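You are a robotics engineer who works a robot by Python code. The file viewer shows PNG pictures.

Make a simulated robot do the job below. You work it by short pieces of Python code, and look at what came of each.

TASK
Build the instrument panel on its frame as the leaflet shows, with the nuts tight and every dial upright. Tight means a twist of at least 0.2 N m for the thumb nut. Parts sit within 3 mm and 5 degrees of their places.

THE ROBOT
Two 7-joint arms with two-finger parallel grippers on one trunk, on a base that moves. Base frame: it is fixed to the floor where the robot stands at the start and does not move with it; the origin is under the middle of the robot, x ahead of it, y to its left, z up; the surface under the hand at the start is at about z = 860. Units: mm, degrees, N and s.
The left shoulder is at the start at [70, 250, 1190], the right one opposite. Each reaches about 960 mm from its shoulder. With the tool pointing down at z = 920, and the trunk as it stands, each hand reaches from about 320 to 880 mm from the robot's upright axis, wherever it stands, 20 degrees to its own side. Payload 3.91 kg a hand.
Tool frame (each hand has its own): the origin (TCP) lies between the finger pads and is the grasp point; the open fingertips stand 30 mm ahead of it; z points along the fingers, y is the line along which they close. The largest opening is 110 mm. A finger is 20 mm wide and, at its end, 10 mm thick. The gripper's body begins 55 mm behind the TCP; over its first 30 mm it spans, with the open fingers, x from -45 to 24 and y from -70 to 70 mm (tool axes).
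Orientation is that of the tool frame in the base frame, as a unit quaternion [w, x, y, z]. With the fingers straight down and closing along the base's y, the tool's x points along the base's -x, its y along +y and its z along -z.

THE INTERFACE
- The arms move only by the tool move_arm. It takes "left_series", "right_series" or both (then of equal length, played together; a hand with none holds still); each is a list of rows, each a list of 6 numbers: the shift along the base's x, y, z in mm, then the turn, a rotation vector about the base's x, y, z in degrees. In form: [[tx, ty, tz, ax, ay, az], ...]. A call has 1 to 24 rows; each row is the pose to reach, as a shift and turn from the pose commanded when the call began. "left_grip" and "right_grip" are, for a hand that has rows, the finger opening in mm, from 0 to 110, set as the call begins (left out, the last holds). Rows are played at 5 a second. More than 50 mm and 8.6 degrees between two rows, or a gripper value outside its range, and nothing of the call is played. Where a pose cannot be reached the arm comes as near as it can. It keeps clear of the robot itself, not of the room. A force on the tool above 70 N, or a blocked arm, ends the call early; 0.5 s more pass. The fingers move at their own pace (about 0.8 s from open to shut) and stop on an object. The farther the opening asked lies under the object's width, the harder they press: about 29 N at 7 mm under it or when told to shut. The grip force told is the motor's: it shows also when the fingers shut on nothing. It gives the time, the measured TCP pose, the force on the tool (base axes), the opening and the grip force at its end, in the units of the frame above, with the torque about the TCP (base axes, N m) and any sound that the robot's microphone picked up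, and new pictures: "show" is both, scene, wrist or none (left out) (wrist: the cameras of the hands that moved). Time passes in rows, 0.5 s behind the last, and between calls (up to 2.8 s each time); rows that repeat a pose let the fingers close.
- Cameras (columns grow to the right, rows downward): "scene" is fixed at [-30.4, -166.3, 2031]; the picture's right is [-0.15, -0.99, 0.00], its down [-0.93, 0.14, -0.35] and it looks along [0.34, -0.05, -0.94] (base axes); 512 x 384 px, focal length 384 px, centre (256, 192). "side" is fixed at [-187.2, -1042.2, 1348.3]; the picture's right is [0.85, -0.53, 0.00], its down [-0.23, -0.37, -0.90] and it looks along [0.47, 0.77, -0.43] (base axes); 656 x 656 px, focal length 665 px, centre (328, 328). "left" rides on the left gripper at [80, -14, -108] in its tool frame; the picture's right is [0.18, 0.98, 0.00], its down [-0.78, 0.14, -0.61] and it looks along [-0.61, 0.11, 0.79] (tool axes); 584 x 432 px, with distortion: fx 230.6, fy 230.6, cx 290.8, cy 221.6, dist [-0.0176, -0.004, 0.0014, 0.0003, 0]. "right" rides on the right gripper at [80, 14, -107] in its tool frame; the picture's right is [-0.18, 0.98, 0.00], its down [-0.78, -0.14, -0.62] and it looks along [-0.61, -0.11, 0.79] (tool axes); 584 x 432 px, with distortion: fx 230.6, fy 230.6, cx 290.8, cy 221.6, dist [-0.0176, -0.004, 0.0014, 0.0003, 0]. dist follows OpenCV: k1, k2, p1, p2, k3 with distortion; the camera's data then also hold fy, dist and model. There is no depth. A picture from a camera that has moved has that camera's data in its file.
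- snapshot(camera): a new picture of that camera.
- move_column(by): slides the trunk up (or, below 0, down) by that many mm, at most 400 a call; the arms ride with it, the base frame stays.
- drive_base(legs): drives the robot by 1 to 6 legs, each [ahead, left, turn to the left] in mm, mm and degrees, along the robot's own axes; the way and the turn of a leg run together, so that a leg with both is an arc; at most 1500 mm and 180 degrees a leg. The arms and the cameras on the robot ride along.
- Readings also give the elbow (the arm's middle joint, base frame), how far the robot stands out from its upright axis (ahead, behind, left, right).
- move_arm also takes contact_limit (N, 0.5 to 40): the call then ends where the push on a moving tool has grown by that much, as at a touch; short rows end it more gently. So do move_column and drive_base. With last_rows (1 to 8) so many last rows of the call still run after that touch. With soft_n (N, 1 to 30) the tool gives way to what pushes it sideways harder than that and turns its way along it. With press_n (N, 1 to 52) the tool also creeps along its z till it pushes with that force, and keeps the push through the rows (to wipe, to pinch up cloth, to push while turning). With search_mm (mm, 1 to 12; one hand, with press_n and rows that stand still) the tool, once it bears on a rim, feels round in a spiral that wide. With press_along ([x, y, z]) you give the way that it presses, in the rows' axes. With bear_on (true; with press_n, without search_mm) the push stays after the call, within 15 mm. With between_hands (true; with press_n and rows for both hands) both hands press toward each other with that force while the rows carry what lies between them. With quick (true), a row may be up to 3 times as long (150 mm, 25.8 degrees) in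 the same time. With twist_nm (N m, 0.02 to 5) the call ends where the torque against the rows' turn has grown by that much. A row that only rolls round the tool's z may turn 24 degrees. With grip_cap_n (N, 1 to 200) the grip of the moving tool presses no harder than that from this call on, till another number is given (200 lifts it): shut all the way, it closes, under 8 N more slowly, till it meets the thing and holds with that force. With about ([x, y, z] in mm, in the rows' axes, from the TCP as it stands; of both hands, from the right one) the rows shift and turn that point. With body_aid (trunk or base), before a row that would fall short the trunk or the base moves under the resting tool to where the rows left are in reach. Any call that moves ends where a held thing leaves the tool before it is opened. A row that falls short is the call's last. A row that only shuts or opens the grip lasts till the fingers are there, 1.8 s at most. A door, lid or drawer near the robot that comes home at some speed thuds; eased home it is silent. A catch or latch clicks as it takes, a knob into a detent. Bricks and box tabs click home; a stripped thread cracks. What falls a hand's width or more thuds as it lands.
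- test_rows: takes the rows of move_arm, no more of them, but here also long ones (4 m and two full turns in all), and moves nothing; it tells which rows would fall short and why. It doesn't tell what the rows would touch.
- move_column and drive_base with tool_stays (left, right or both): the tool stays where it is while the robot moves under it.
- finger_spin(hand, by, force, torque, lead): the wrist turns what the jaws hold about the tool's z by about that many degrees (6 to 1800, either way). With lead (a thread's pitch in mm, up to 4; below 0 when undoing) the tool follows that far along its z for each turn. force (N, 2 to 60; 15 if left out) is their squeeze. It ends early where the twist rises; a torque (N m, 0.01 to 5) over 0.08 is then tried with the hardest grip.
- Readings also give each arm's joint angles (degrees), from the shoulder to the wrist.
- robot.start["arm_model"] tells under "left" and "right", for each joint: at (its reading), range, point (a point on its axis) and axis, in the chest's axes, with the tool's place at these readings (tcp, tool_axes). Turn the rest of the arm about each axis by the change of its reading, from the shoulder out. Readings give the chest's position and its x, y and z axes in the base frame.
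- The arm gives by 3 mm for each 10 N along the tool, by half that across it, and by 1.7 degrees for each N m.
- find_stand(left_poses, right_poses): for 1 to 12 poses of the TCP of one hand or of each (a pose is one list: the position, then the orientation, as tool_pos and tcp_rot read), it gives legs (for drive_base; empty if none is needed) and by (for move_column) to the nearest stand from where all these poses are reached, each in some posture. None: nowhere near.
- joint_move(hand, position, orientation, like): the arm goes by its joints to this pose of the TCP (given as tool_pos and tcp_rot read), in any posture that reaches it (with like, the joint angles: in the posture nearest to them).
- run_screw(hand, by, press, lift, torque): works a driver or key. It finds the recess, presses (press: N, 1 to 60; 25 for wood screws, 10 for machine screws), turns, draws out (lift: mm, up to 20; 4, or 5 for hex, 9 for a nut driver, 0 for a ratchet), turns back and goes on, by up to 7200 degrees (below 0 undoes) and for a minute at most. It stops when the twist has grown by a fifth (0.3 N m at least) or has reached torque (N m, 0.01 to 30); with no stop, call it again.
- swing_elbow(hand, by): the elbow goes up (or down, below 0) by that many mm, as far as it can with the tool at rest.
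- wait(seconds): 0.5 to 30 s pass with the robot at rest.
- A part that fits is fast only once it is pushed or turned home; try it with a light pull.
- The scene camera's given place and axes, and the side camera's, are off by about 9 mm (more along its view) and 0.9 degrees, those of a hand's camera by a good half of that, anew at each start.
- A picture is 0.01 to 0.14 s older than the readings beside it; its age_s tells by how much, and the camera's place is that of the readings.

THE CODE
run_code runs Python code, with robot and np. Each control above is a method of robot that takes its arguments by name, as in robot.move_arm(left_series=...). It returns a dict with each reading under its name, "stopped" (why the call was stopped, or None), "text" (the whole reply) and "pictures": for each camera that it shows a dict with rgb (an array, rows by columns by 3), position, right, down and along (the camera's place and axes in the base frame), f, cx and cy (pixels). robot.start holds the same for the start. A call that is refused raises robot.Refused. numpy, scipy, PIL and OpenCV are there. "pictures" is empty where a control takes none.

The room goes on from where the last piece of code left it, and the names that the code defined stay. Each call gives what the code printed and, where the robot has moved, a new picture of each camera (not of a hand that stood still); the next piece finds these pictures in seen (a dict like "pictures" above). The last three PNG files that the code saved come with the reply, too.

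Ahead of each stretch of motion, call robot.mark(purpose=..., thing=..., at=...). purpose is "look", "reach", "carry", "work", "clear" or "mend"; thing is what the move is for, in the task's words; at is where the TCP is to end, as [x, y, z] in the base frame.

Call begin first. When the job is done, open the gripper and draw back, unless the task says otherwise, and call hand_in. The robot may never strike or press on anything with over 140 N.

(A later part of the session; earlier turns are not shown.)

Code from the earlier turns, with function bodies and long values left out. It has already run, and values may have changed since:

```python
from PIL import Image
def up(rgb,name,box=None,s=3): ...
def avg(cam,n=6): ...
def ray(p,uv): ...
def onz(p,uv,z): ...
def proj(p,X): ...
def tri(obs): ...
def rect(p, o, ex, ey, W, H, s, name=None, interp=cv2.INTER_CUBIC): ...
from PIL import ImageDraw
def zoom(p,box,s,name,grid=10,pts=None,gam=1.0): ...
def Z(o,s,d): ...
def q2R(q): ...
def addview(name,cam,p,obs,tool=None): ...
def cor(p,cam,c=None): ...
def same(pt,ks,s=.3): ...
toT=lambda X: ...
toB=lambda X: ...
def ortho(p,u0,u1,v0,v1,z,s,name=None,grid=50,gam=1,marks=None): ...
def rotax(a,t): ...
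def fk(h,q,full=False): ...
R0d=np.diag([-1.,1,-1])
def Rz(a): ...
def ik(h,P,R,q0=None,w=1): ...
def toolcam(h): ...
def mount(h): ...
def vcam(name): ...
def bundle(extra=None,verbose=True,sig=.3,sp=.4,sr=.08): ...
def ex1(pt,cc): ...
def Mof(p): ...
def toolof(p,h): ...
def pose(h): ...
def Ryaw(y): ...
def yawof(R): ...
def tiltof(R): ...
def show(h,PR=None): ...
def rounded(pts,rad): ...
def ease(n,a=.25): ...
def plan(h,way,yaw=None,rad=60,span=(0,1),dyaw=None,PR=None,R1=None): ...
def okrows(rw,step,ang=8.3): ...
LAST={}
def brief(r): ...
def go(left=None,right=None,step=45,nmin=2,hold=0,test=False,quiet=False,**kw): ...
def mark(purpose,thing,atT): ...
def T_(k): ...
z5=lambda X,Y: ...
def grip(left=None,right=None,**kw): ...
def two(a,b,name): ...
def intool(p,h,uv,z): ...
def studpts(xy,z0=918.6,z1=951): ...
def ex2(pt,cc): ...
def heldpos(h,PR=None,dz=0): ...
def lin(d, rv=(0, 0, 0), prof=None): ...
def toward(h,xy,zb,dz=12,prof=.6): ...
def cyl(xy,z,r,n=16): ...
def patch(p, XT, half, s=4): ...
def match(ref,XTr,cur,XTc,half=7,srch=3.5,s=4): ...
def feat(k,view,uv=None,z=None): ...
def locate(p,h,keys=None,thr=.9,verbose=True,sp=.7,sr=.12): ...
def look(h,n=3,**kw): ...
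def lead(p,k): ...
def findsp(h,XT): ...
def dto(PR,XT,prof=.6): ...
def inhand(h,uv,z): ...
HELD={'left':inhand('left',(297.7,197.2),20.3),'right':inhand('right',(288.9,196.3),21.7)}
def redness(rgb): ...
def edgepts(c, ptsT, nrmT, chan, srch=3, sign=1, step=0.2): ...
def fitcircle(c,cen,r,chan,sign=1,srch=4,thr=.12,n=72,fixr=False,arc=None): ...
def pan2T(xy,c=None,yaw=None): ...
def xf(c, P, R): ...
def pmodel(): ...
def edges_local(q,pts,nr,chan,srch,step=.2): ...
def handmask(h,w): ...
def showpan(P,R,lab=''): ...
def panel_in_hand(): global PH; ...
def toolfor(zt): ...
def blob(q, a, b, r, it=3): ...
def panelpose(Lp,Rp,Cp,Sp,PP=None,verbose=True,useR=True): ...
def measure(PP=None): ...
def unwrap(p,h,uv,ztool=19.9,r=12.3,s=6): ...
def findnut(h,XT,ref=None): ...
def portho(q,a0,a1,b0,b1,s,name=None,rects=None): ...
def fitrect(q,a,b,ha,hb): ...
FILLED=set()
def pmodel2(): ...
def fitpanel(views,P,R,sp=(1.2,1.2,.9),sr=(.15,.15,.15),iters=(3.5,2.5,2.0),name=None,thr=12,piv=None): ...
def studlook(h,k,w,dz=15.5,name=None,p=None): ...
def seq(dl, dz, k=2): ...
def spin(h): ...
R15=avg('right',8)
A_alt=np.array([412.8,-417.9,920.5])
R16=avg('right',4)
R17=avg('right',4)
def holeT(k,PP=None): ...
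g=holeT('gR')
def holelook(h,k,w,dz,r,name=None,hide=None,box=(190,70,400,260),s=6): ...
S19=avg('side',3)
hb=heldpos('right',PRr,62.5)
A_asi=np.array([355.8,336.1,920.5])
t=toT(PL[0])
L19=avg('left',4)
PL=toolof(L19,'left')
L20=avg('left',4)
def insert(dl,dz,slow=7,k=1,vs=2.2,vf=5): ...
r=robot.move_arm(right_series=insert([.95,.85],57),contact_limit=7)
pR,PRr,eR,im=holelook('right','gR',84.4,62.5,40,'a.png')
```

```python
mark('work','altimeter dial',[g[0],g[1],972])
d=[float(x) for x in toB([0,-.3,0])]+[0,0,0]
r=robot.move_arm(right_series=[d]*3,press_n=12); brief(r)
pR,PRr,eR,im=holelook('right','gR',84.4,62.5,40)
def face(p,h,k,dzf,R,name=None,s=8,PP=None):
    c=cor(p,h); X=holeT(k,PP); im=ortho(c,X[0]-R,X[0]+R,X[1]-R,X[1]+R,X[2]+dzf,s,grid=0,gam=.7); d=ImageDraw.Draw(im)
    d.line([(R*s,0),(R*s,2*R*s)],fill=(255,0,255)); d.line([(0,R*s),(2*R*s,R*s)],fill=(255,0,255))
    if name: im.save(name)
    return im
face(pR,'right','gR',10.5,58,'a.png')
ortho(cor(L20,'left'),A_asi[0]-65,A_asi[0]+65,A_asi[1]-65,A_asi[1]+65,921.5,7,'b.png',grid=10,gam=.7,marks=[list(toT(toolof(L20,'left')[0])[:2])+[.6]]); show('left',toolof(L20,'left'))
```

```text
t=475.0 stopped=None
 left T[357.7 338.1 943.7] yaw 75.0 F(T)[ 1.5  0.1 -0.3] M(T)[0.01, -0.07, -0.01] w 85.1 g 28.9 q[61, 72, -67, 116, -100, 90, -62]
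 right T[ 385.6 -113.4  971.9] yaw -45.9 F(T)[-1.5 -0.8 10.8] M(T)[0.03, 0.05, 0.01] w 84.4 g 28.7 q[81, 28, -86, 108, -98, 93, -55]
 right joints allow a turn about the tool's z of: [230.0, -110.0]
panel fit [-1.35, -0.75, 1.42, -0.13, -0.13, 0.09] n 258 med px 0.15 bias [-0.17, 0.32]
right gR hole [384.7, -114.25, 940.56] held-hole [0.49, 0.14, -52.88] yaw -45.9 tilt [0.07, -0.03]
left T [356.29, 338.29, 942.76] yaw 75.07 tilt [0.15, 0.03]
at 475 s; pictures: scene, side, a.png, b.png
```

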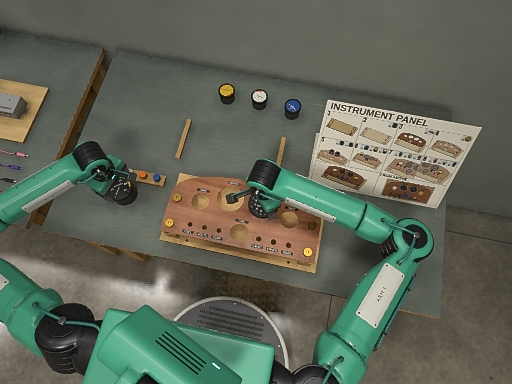

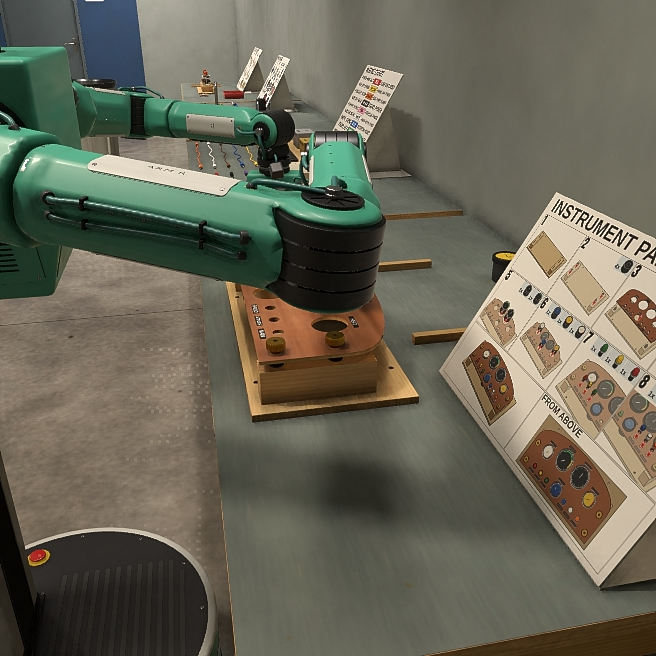

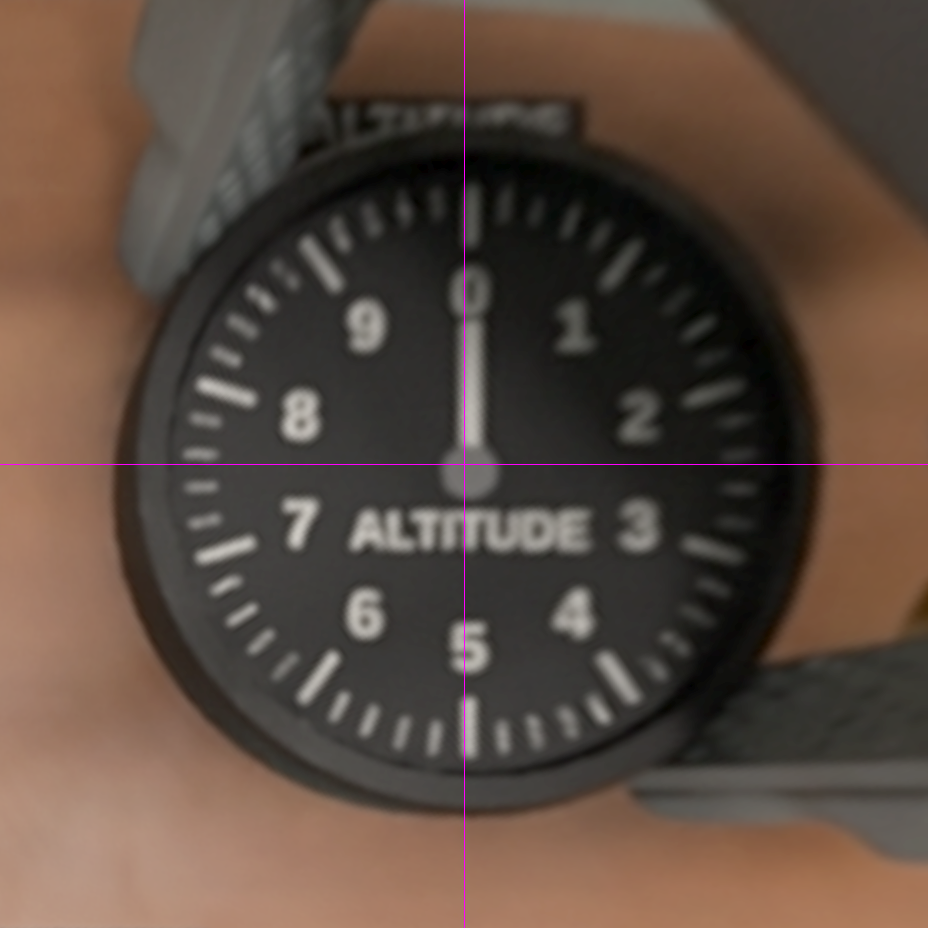

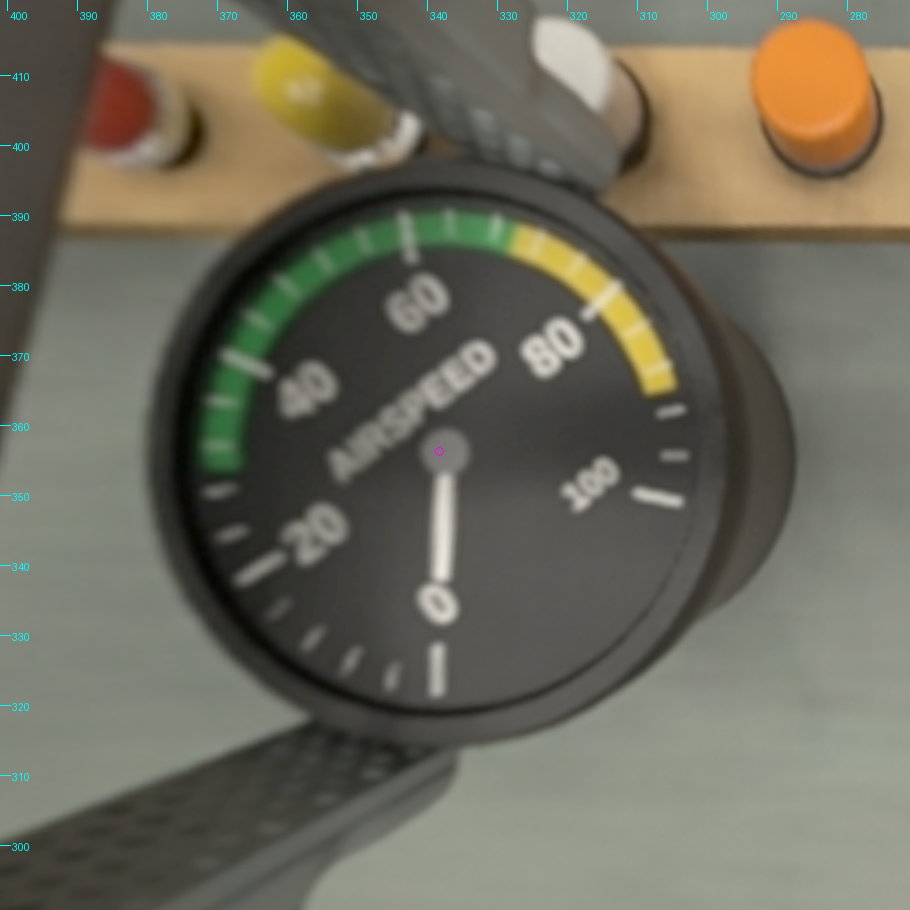

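```python
uv=proj(cor(L20,'left'),toB([420.8-454/7,401.1-445/7,921.5]))[0]; HELD['left']=inhand('left',uv,23); print(uv,HELD['left'])
FILLED.add('gR')
g=holeT('gL'); PL=pose('left'); t=toT(PL[0]); tr=toT(PRr[0])
mark('carry','airspeed dial',[g[0],g[1],972])
r=go(plan('left',[[t[0],t[1]-3,1070],[g[0]-2,g[1]+18,1066],[g[0],g[1],1036]],yaw=75.05-37.8-.19,rad=[55,25],PR=PL,span=(.1,.9)),
     lead(plan('right',[[tr[0],tr[1],1065],[250,-470,1070]],yaw=-45,rad=45,PR=PRr),3),nmin=6,right_grip=101,step=40)
pL,PL,eL,im=holelook('left','gL',85,62.5,40,'a.png')
```

```text
[297.9 194.8] [-0.2  0.4 23. ]
rows 17
t=480.3 stopped=None
 left T[ 387.   -11.4 1037.6] yaw 37.5 F(T)[ 0.2 -0.  -2.2] M(T)[0.04, 0.04, 0.0] w 85.1 g 29.0 q[84, 25, -80, 106, -93, 99, -62]
 right T[ 249.2 -471.1 1062.6] yaw -44.8 F(T)[-0.9 -0.8 -0.1] M(T)[-0.03, -0.01, -0.02] w 100.6 g 0.0 q[81, 90, -72, 131, -84, 96, -94]
 left joints allow a turn about the tool's z of: [110.0, -230.0]
 right joints allow a turn about the tool's z of: [260.0, -70.0]
panel fit [-1.3, -0.39, -0.53, 0.08, -0.0, -0.17] n 263 med px 0.16 bias [-0.03, 0.32]
left gL hole [385.03, -13.68, 938.65] held-hole [0.05, 1.86, 12.58] yaw 37.3 tilt [-0.27, 0.08]
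at 480 s; pictures: scene, right, left, side, a.png
```

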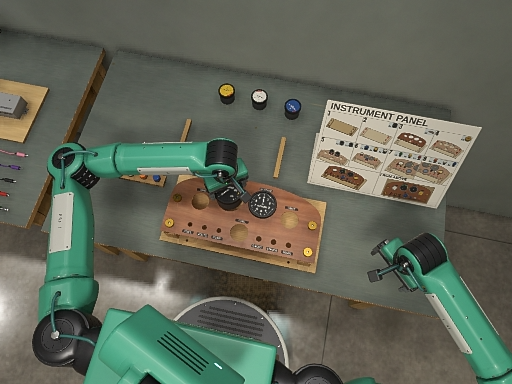

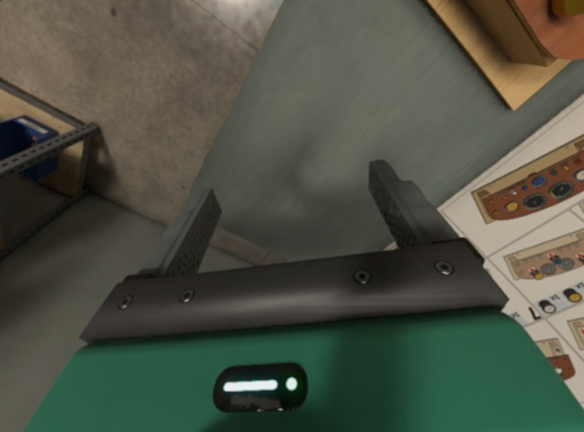

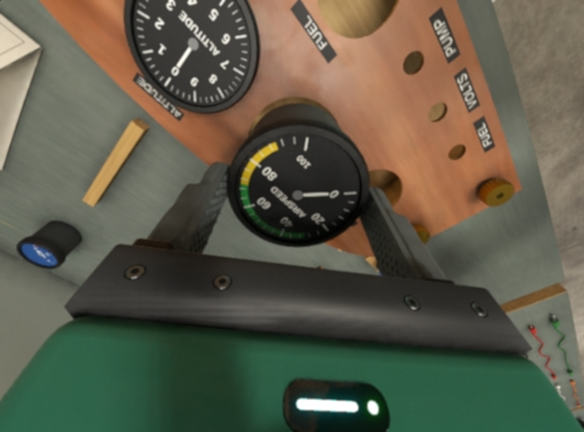

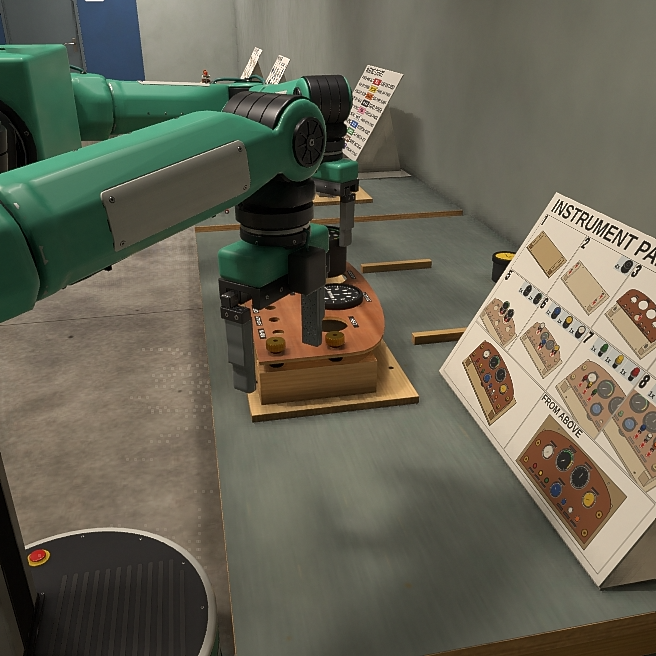

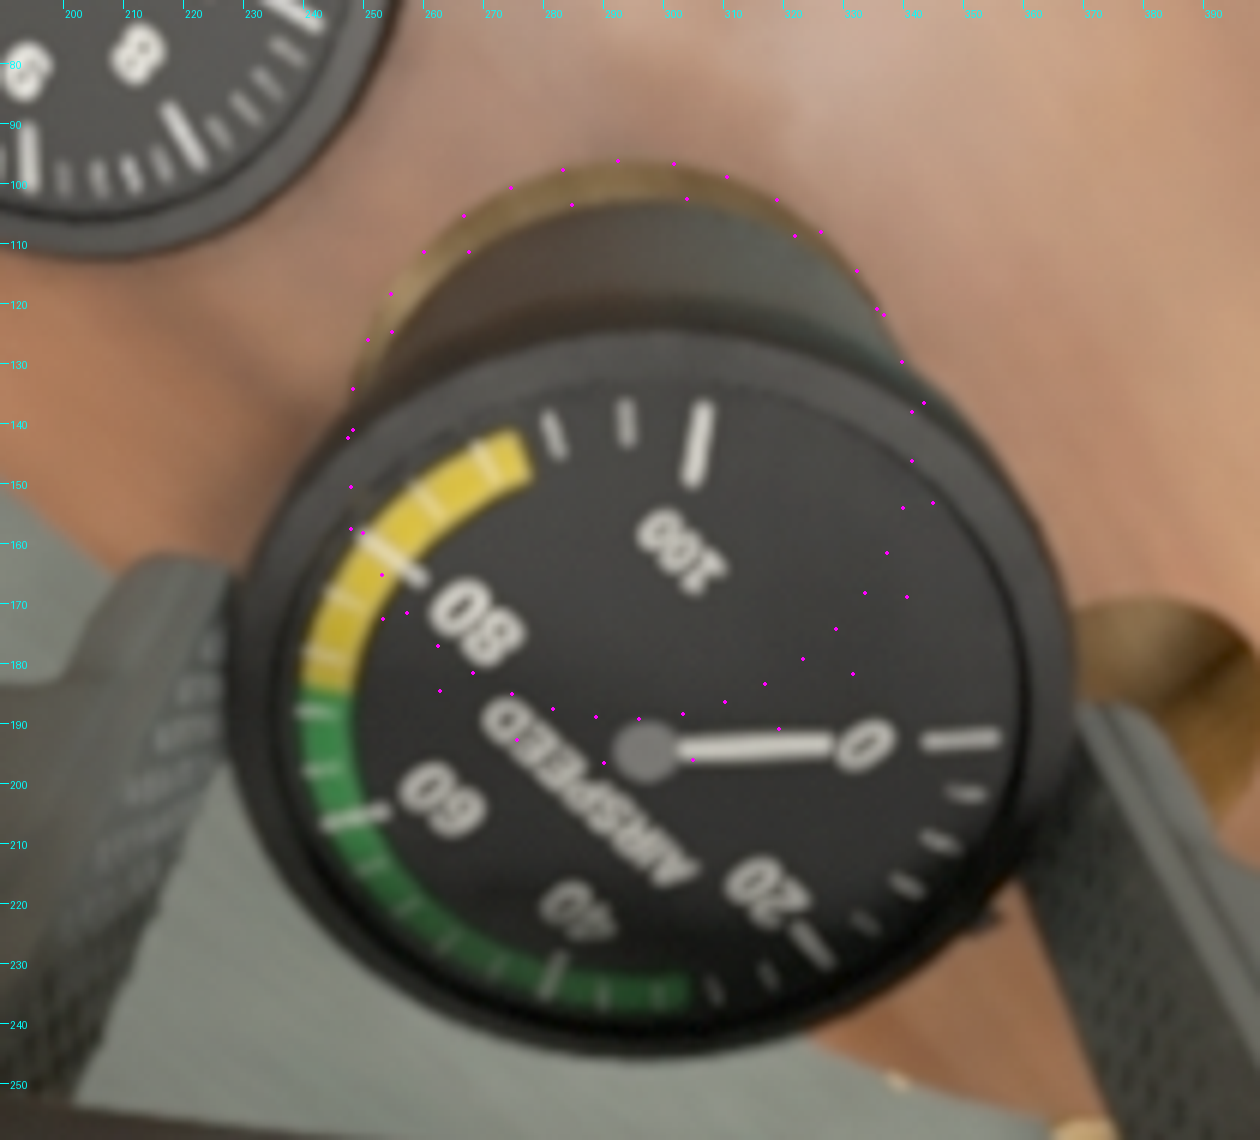

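```python
HELD['left']=inhand('left',(297.4,194.8),23)
r=go(lin([-.1,-1.3,-9.3],prof=.6),step=9,quiet=True)
pL,PL,eL,im=holelook('left','gL',85,62.5,40)
assert np.abs(eL[:2]).max()<2 and eL[2]>1
r=robot.move_arm(left_series=insert(-eL[:2],eL[2]+54.5),contact_limit=9); brief(r)
pL,PL,eL,im=holelook('left','gL',85,62.5,40)
face(pL,'left','gL',10.5,58,'a.png')
```

```text
panel fit [-0.09, -0.4, 0.29, 0.03, -0.03, -0.19] n 256 med px 0.14 bias [-0.02, 0.33]
left gL hole [386.28, -13.75, 939.47] held-hole [0.55, -1.0, 3.02] yaw 37.3 tilt [-0.22, 0.11]
t=484.3 stopped=None
 left T[385.8 -12.5 971.8] yaw 37.5 F(T)[ 2.2 -2.1 -0.8] M(T)[-0.02, -0.08, -0.01] w 85.0 g 29.3 q[79, 25, -84, 106, -99, 94, -62]
 right T[ 248.8 -473.1 1062.2] yaw -44.8 F(T)[ 0.4  0.1 -0.1] M(T)[-0.03, -0.0, 0.01] w 100.6 g 0.1 q[81, 90, -72, 131, -84, 96, -94]
 left joints allow a turn about the tool's z of: [110.0, -240.0]
panel fit [-0.33, -0.47, -0.78, 0.07, -0.11, -0.18] n 230 med px 0.14 bias [-0.08, 0.35]
left gL hole [386.02, -13.86, 938.38] held-hole [-0.3, 0.35, -52.93] yaw 37.4 tilt [-0.06, 0.0]
at 484 s; pictures: scene, left, side, a.png
```

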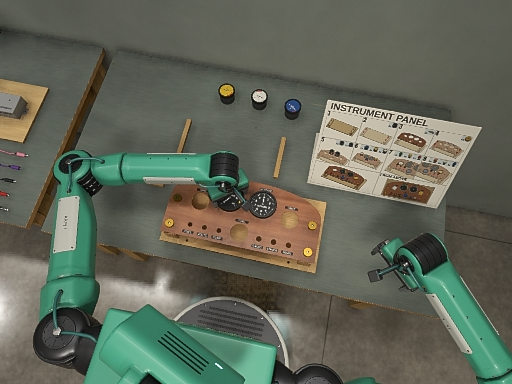

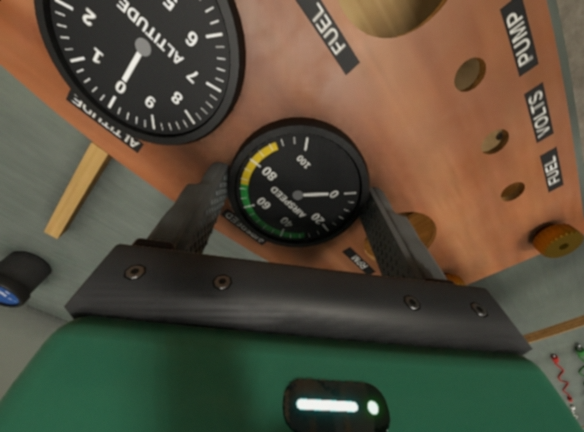

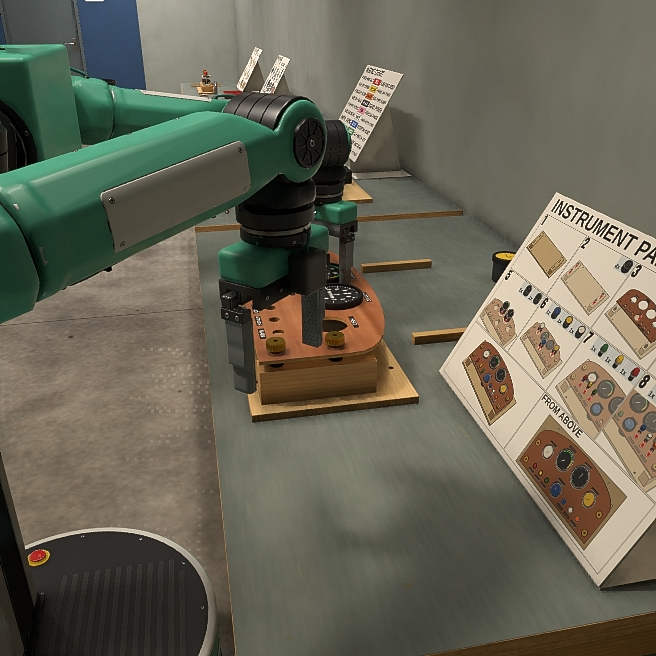

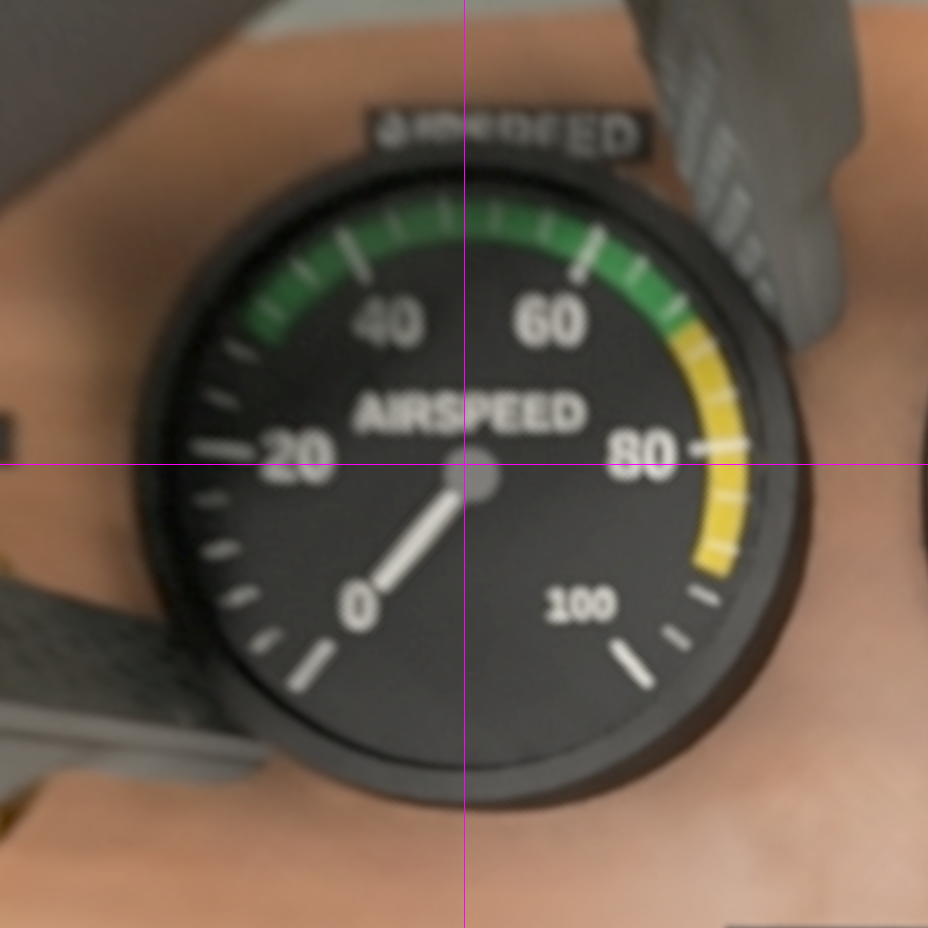

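```python
mark('work','airspeed dial',[g[0],g[1],972])
d=[float(x) for x in toB([.25,-.25,0])]+[0,0,0]
r=robot.move_arm(left_series=[d]*2,press_n=12); brief(r)
pL,PL,eL,im=holelook('left','gL',85,62.5,40); FILLED.add('gL')
C21=avg('scene',4); Cc=cor(C21,'scene'); R21=avg('right',2)
ortho(Cc,-500,1000,-1500,800,0,.7,'a.png',grid=100,marks=[[-5,-200,290],[-133.6,-52.5,290]])
ortho(vcam('R1'),-500,1000,-2200,100,0,.7,'b.png',grid=100,marks=[[-5,-200,290]],gam=.7)
ortho(Cc,700,960,-260,200,908,3.6,'c.png',grid=20)
print(toT(r['right_elbow']),toT(r['left_elbow']),r['stands out'],toT(r['chest position']))
print('wall',toT(onz(Cc,[(200,59.5),(320,88)],858)))
```

```text
t=484.8 stopped=None
 left T[385.8 -12.5 971.8] yaw 37.5 F(T)[ 1.1 -0.7  9.4] M(T)[0.01, 0.0, 0.01] w 85.0 g 28.5 q[79, 25, -84, 106, -99, 94, -62]
 right T[ 248.3 -472.5 1062.1] yaw -44.8 F(T)[-0.7 -0.1 -0.6] M(T)[0.02, -0.02, -0.02] w 100.6 g 0.0 q[81, 90, -72, 131, -84, 96, -94]
 left joints allow a turn about the tool's z of: [110.0, -240.0]
panel fit [-0.34, -0.46, -0.81, 0.11, -0.09, -0.17] n 229 med px 0.16 bias [-0.12, 0.35]
left gL hole [386.01, -13.84, 938.34] held-hole [-0.28, 0.38, -53.0] yaw 37.4 tilt [0.0, 0.04]
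[ -46.1 -699.8 1207.7] [ 299.6  350.1 1138.2] [573.0, 290.0, 467.0, 725.0] [-130.3  -51.4 1206.3]
wall [[ 922.9  233.2  858. ]
 [ 890.8 -225.1  858. ]]
at 485 s; pictures: scene, side, a.png, b.png, c.png
```

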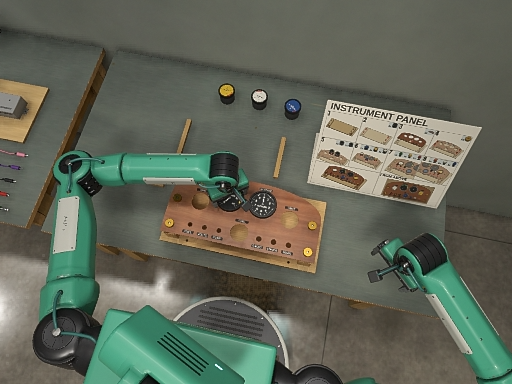

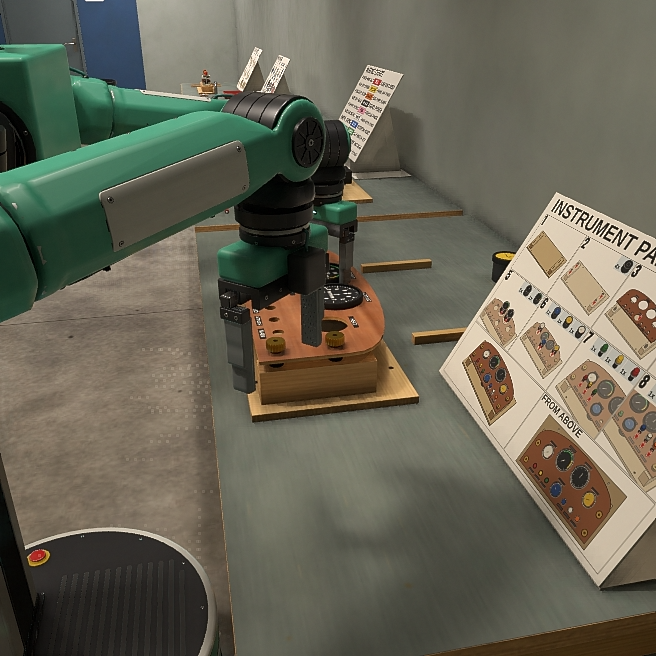

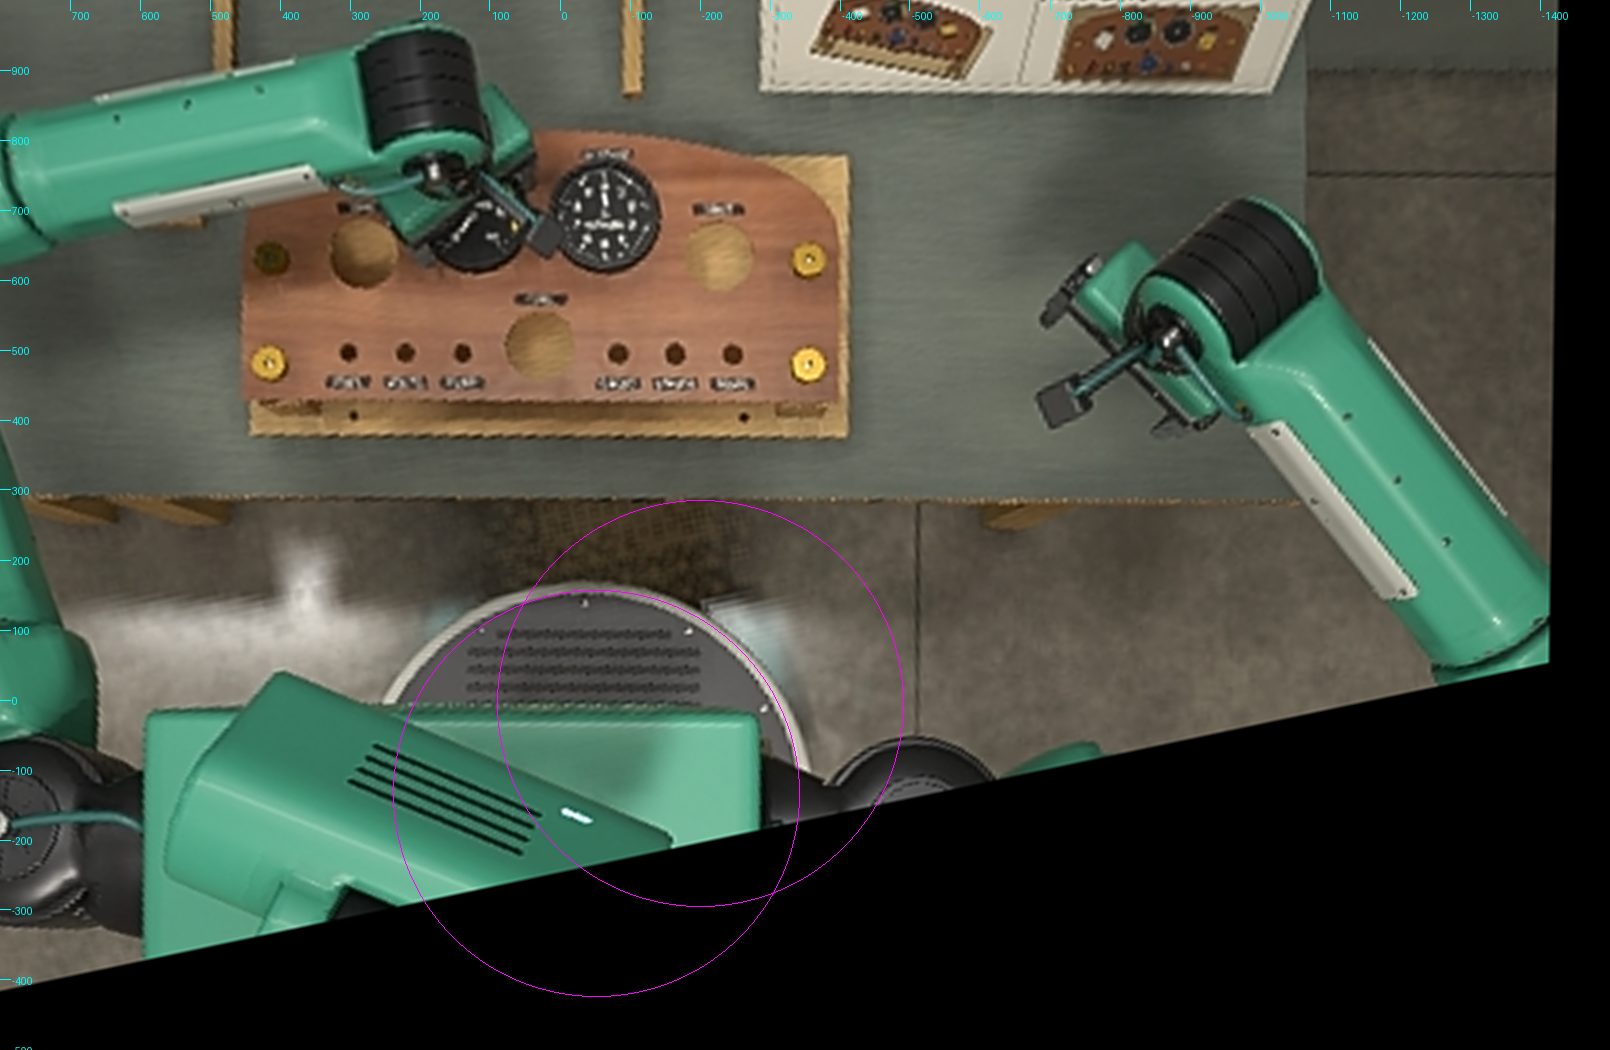

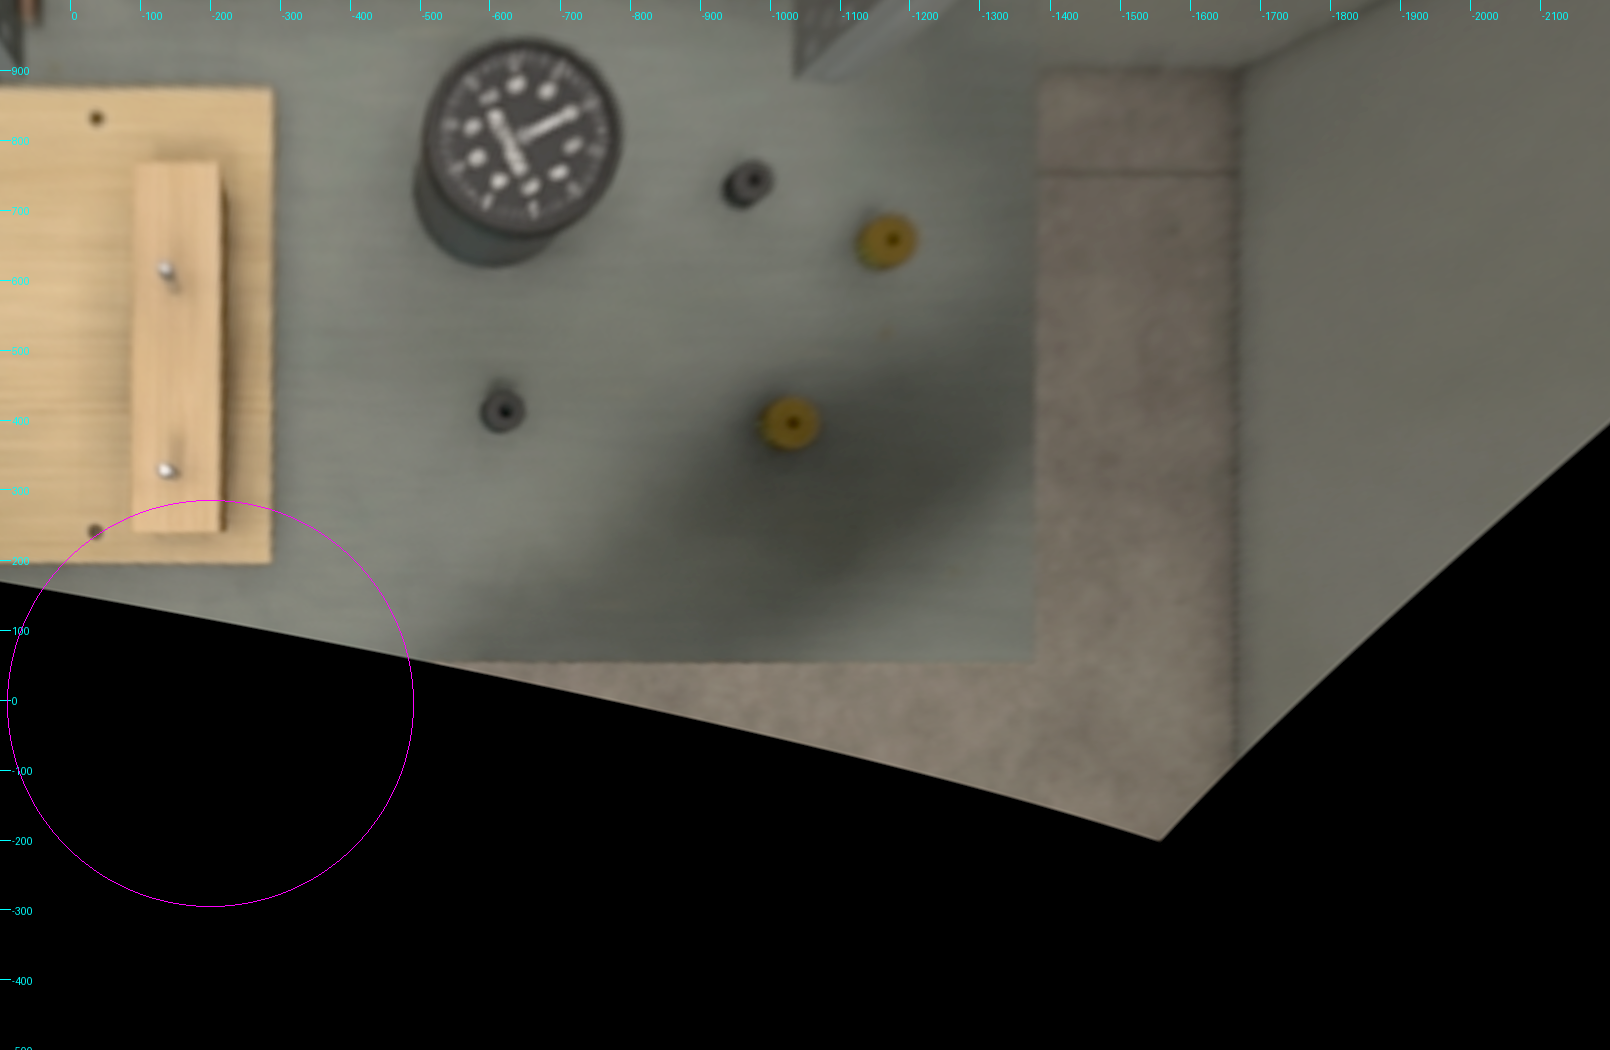

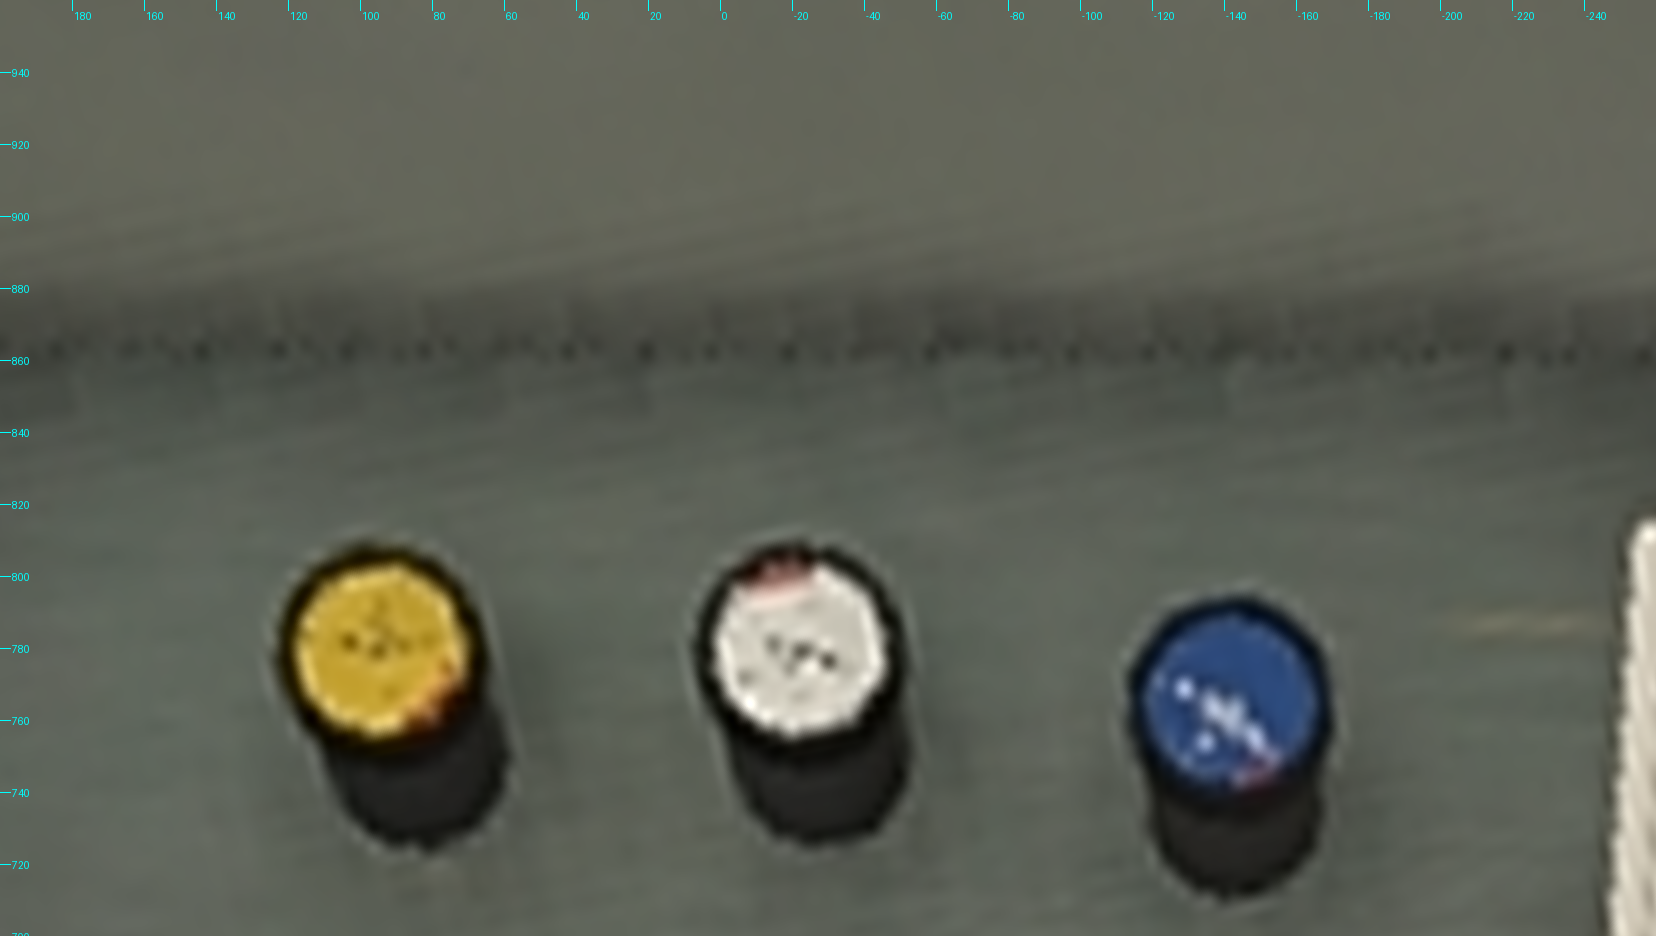

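```python
J=[('Ypick',(780,94,930),53),('Yhov',(780,94,985),53),('Yput',(358,-200,970),90),('Yhi',(358,-200,1045),90),('Wpick',(780,-22,930),135),('Whov',(780,-22,985),135),('Wput',(359,74,970),20),('Whi',(359,74,1045),20),('Bpick',(765,-141,930),135),('Bhov',(765,-141,985),135)]
for (u0,v0,cz) in [(-5,-200,1206),(-10,-230,1206)]:
    print(u0,v0)
    for k,p,yaw in J:
        q,e,mg=ik('left',np.array(p,float)-[u0+6,v0,cz],Rz(yaw)@R0d,q0=[80,15,-88,70,-95,90,-60]); _,_,pts=fk('left',q,True)
        print('  ',k.ljust(6),'%.0f'%e,np.round(q),'elbow',(pts[3]+[u0,v0,cz]).round())
```

```text
-5 -200
   Ypick  0 [  82.   26.  -87.   48.  -95.   85. -106.] elbow [ 424.  210. 1155.]
   Yhov   0 [  86.   27.  -86.   50.  -94.   89. -105.] elbow [ 424.  216. 1181.]
   Yput   0 [ 83.  19. -92. 126. -97.  90.  17.] elbow [ 443.  159. 1162.]
   Yhi    0 [ 94.  18. -89. 126. -85.  90.  18.] elbow [ 445.  159. 1233.]
   Wpick  0 [ 81.  17. -86.  47. -97.  86. -15.] elbow [ 445.  146. 1150.]
   Whov   0 [ 85.  17. -85.  49. -96.  90. -14.] elbow [ 447.  152. 1177.]
   Wput   0 [ 79.  69. -88. 141. -99.  88. -89.] elbow [ 217.  418. 1177.]
   Whi    0 [100.  70. -95. 141. -84.  90. -89.] elbow [ 217.  419. 1232.]
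   Bpick  0 [ 81.   6. -86.  44. -98.  86.  -7.] elbow [ 456.   70. 1149.]
   Bhov   0 [ 85.   6. -85.  46. -96.  90.  -6.] elbow [ 459.   76. 1177.]
-10 -230
   Ypick  0 [  82.   27.  -87.   45.  -95.   85. -110.] elbow [ 417.  185. 1156.]
   Yhov   0 [  86.   28.  -86.   47.  -94.   89. -109.] elbow [ 417.  192. 1182.]
   Yput   0 [ 83.  24. -92. 128. -98.  90.  15.] elbow [ 427.  163. 1163.]
   Yhi    0 [ 94.  24. -89. 129. -85.  90.  15.] elbow [ 429.  163. 1233.]
   Wpick  0 [ 81.  18. -86.  46. -97.  86. -18.] elbow [ 437.  129. 1151.]
   Whov   0 [ 85.  19. -85.  48. -96.  90. -17.] elbow [ 438.  134. 1178.]
   Wput   0 [ 79.  74. -88. 139. -98.  87. -95.] elbow [ 180.  401. 1183.]
   Whi    0 [103.  74. -98. 140. -84.  90. -95.] elbow [ 179.  401. 1232.]
   Bpick  0 [ 81.   9. -86.  45. -98.  86.  -9.] elbow [ 449.   61. 1149.]
   Bhov   0 [ 85.   9. -85.  47. -96.  90.  -8.] elbow [ 452.   66. 1177.]
at 485 s; pictures: none, as the robot has not moved
```

```python
SD=dict(sY=np.array([780,94,907.5]),sW=np.array([779.5,-22,907.5]),sB=np.array([765,-141.5,907.5]))
cur=toT([LAST['robot x, y, heading'][0],LAST['robot x, y, heading'][1],0]); stB=np.array([-15,-225,0.]); D=stB-cur; print(cur,D)
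t=toT(PL[0]); w=np.array([735,94,1015])-D
mark('clear','airspeed dial',w)
r=go(lead(plan('left',[[t[0],t[1],1040],w],yaw=53,rad=45,PR=PL,span=(.15,1)),3),nmin=6,left_grip=99)
mark('reach','yellow small dial',[780,94,930])
leg=Rz(-r['robot x, y, heading'][2])@toB(D)
r=robot.drive_base(legs=[[float(leg[0]),float(leg[1]),0]]); LAST.update(r); brief(r); print(toT(list(r['robot x, y, heading'][:2])+[0]),r['robot x, y, heading'][2])
L22=avg('left',4); PL=toolof(L22,'left'); show('left',PL)
ortho(cor(L22,'left'),720,840,-190,150,907.5,5,'a.png',grid=10,gam=.8)
```

```text
[-133.6  -52.5    0. ] [ 118.6 -172.5    0. ]
rows 15
t=489.4 stopped=None
 left T[ 615.9  267.3 1010.7] yaw 53.0 F(T)[-0.5  0.8 -0.4] M(T)[0.01, -0.01, 0.01] w 99.0 g 0.1 q[85, 36, -80, 63, -97, 94, -100]
 right T[ 249.3 -471.3 1062.8] yaw -44.8 F(T)[ 0.2 -0.  -1. ] M(T)[0.01, 0.01, 0.01] w 100.6 g 0.1 q[81, 90, -72, 131, -84, 96, -94]
 left joints allow a turn about the tool's z of: [70.0, -270.0]
t=491.1 stopped=None
 left T[ 735.2  107.8 1012.1] yaw 53.4 F(T)[-0.6  0.5  0.5] M(T)[-0.05, -0.02, 0.01] w 99.0 g 0.0 q[85, 36, -80, 63, -97, 94, -100]
 right T[ 373.4 -636.7 1063.5] yaw -44.3 F(T)[-0.3  0.1  0.7] M(T)[-0.02, 0.0, -0.04] w 100.6 g 0.1 q[81, 90, -72, 131, -84, 96, -94]
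[  -8.3 -220.8    0. ] -20.0
left T [734.75, 107.27, 1011.55] yaw 53.42 tilt [0.15, -0.11]
at 491 s; pictures: scene, right, left, side, a.png
```

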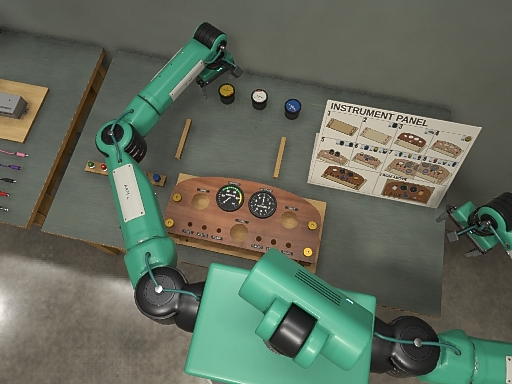

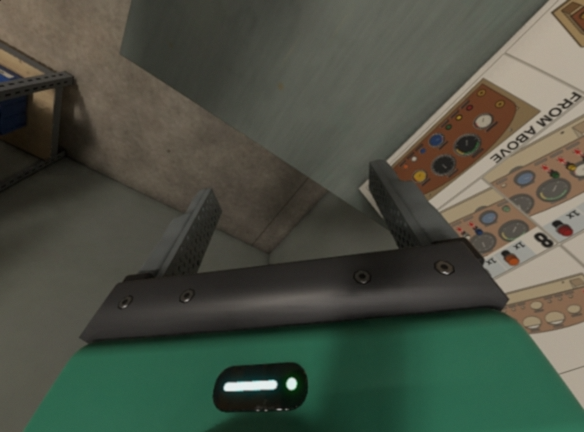

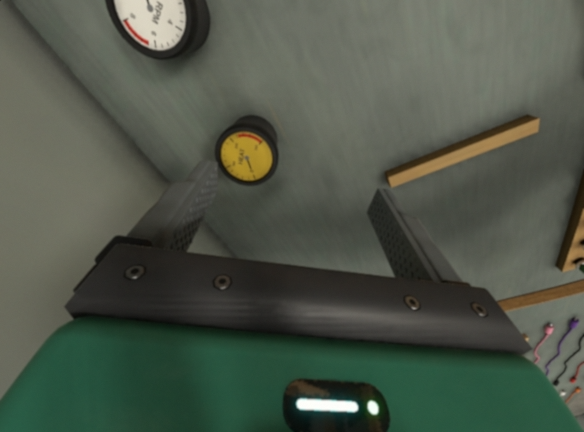

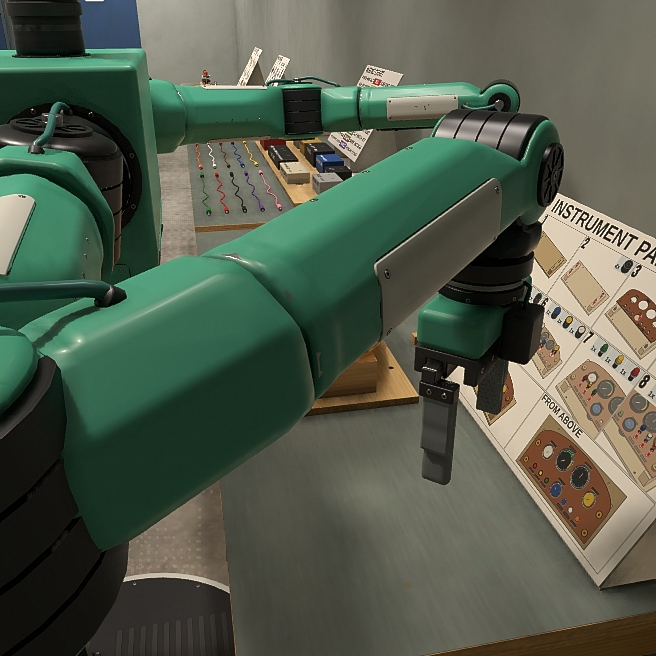

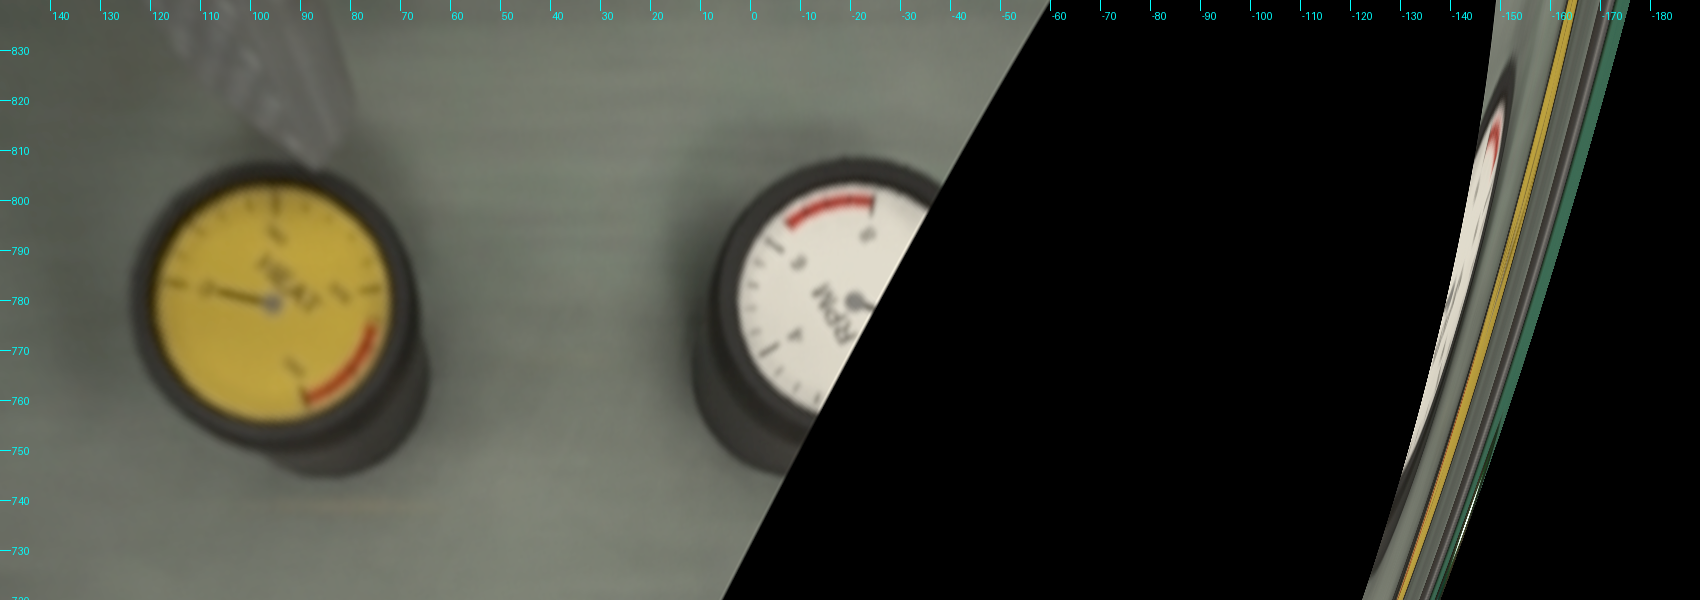

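```python
p=avg('left',4); c=cor(p,'left'); L22=p
Image.fromarray(p['rgb'].astype(np.uint8)).resize((1168,864)).save('a.png')
ortho(c,735,825,50,140,907.5,9,'b.png',grid=10,gam=.8,marks=[(779.6,95.5,28.5),(779.6,95.5,.5)])
show('left')
```

```text
left T [734.75, 107.27, 1011.55] yaw 53.42 tilt [0.15, -0.11]
at 491 s; pictures: a.png, b.png
```

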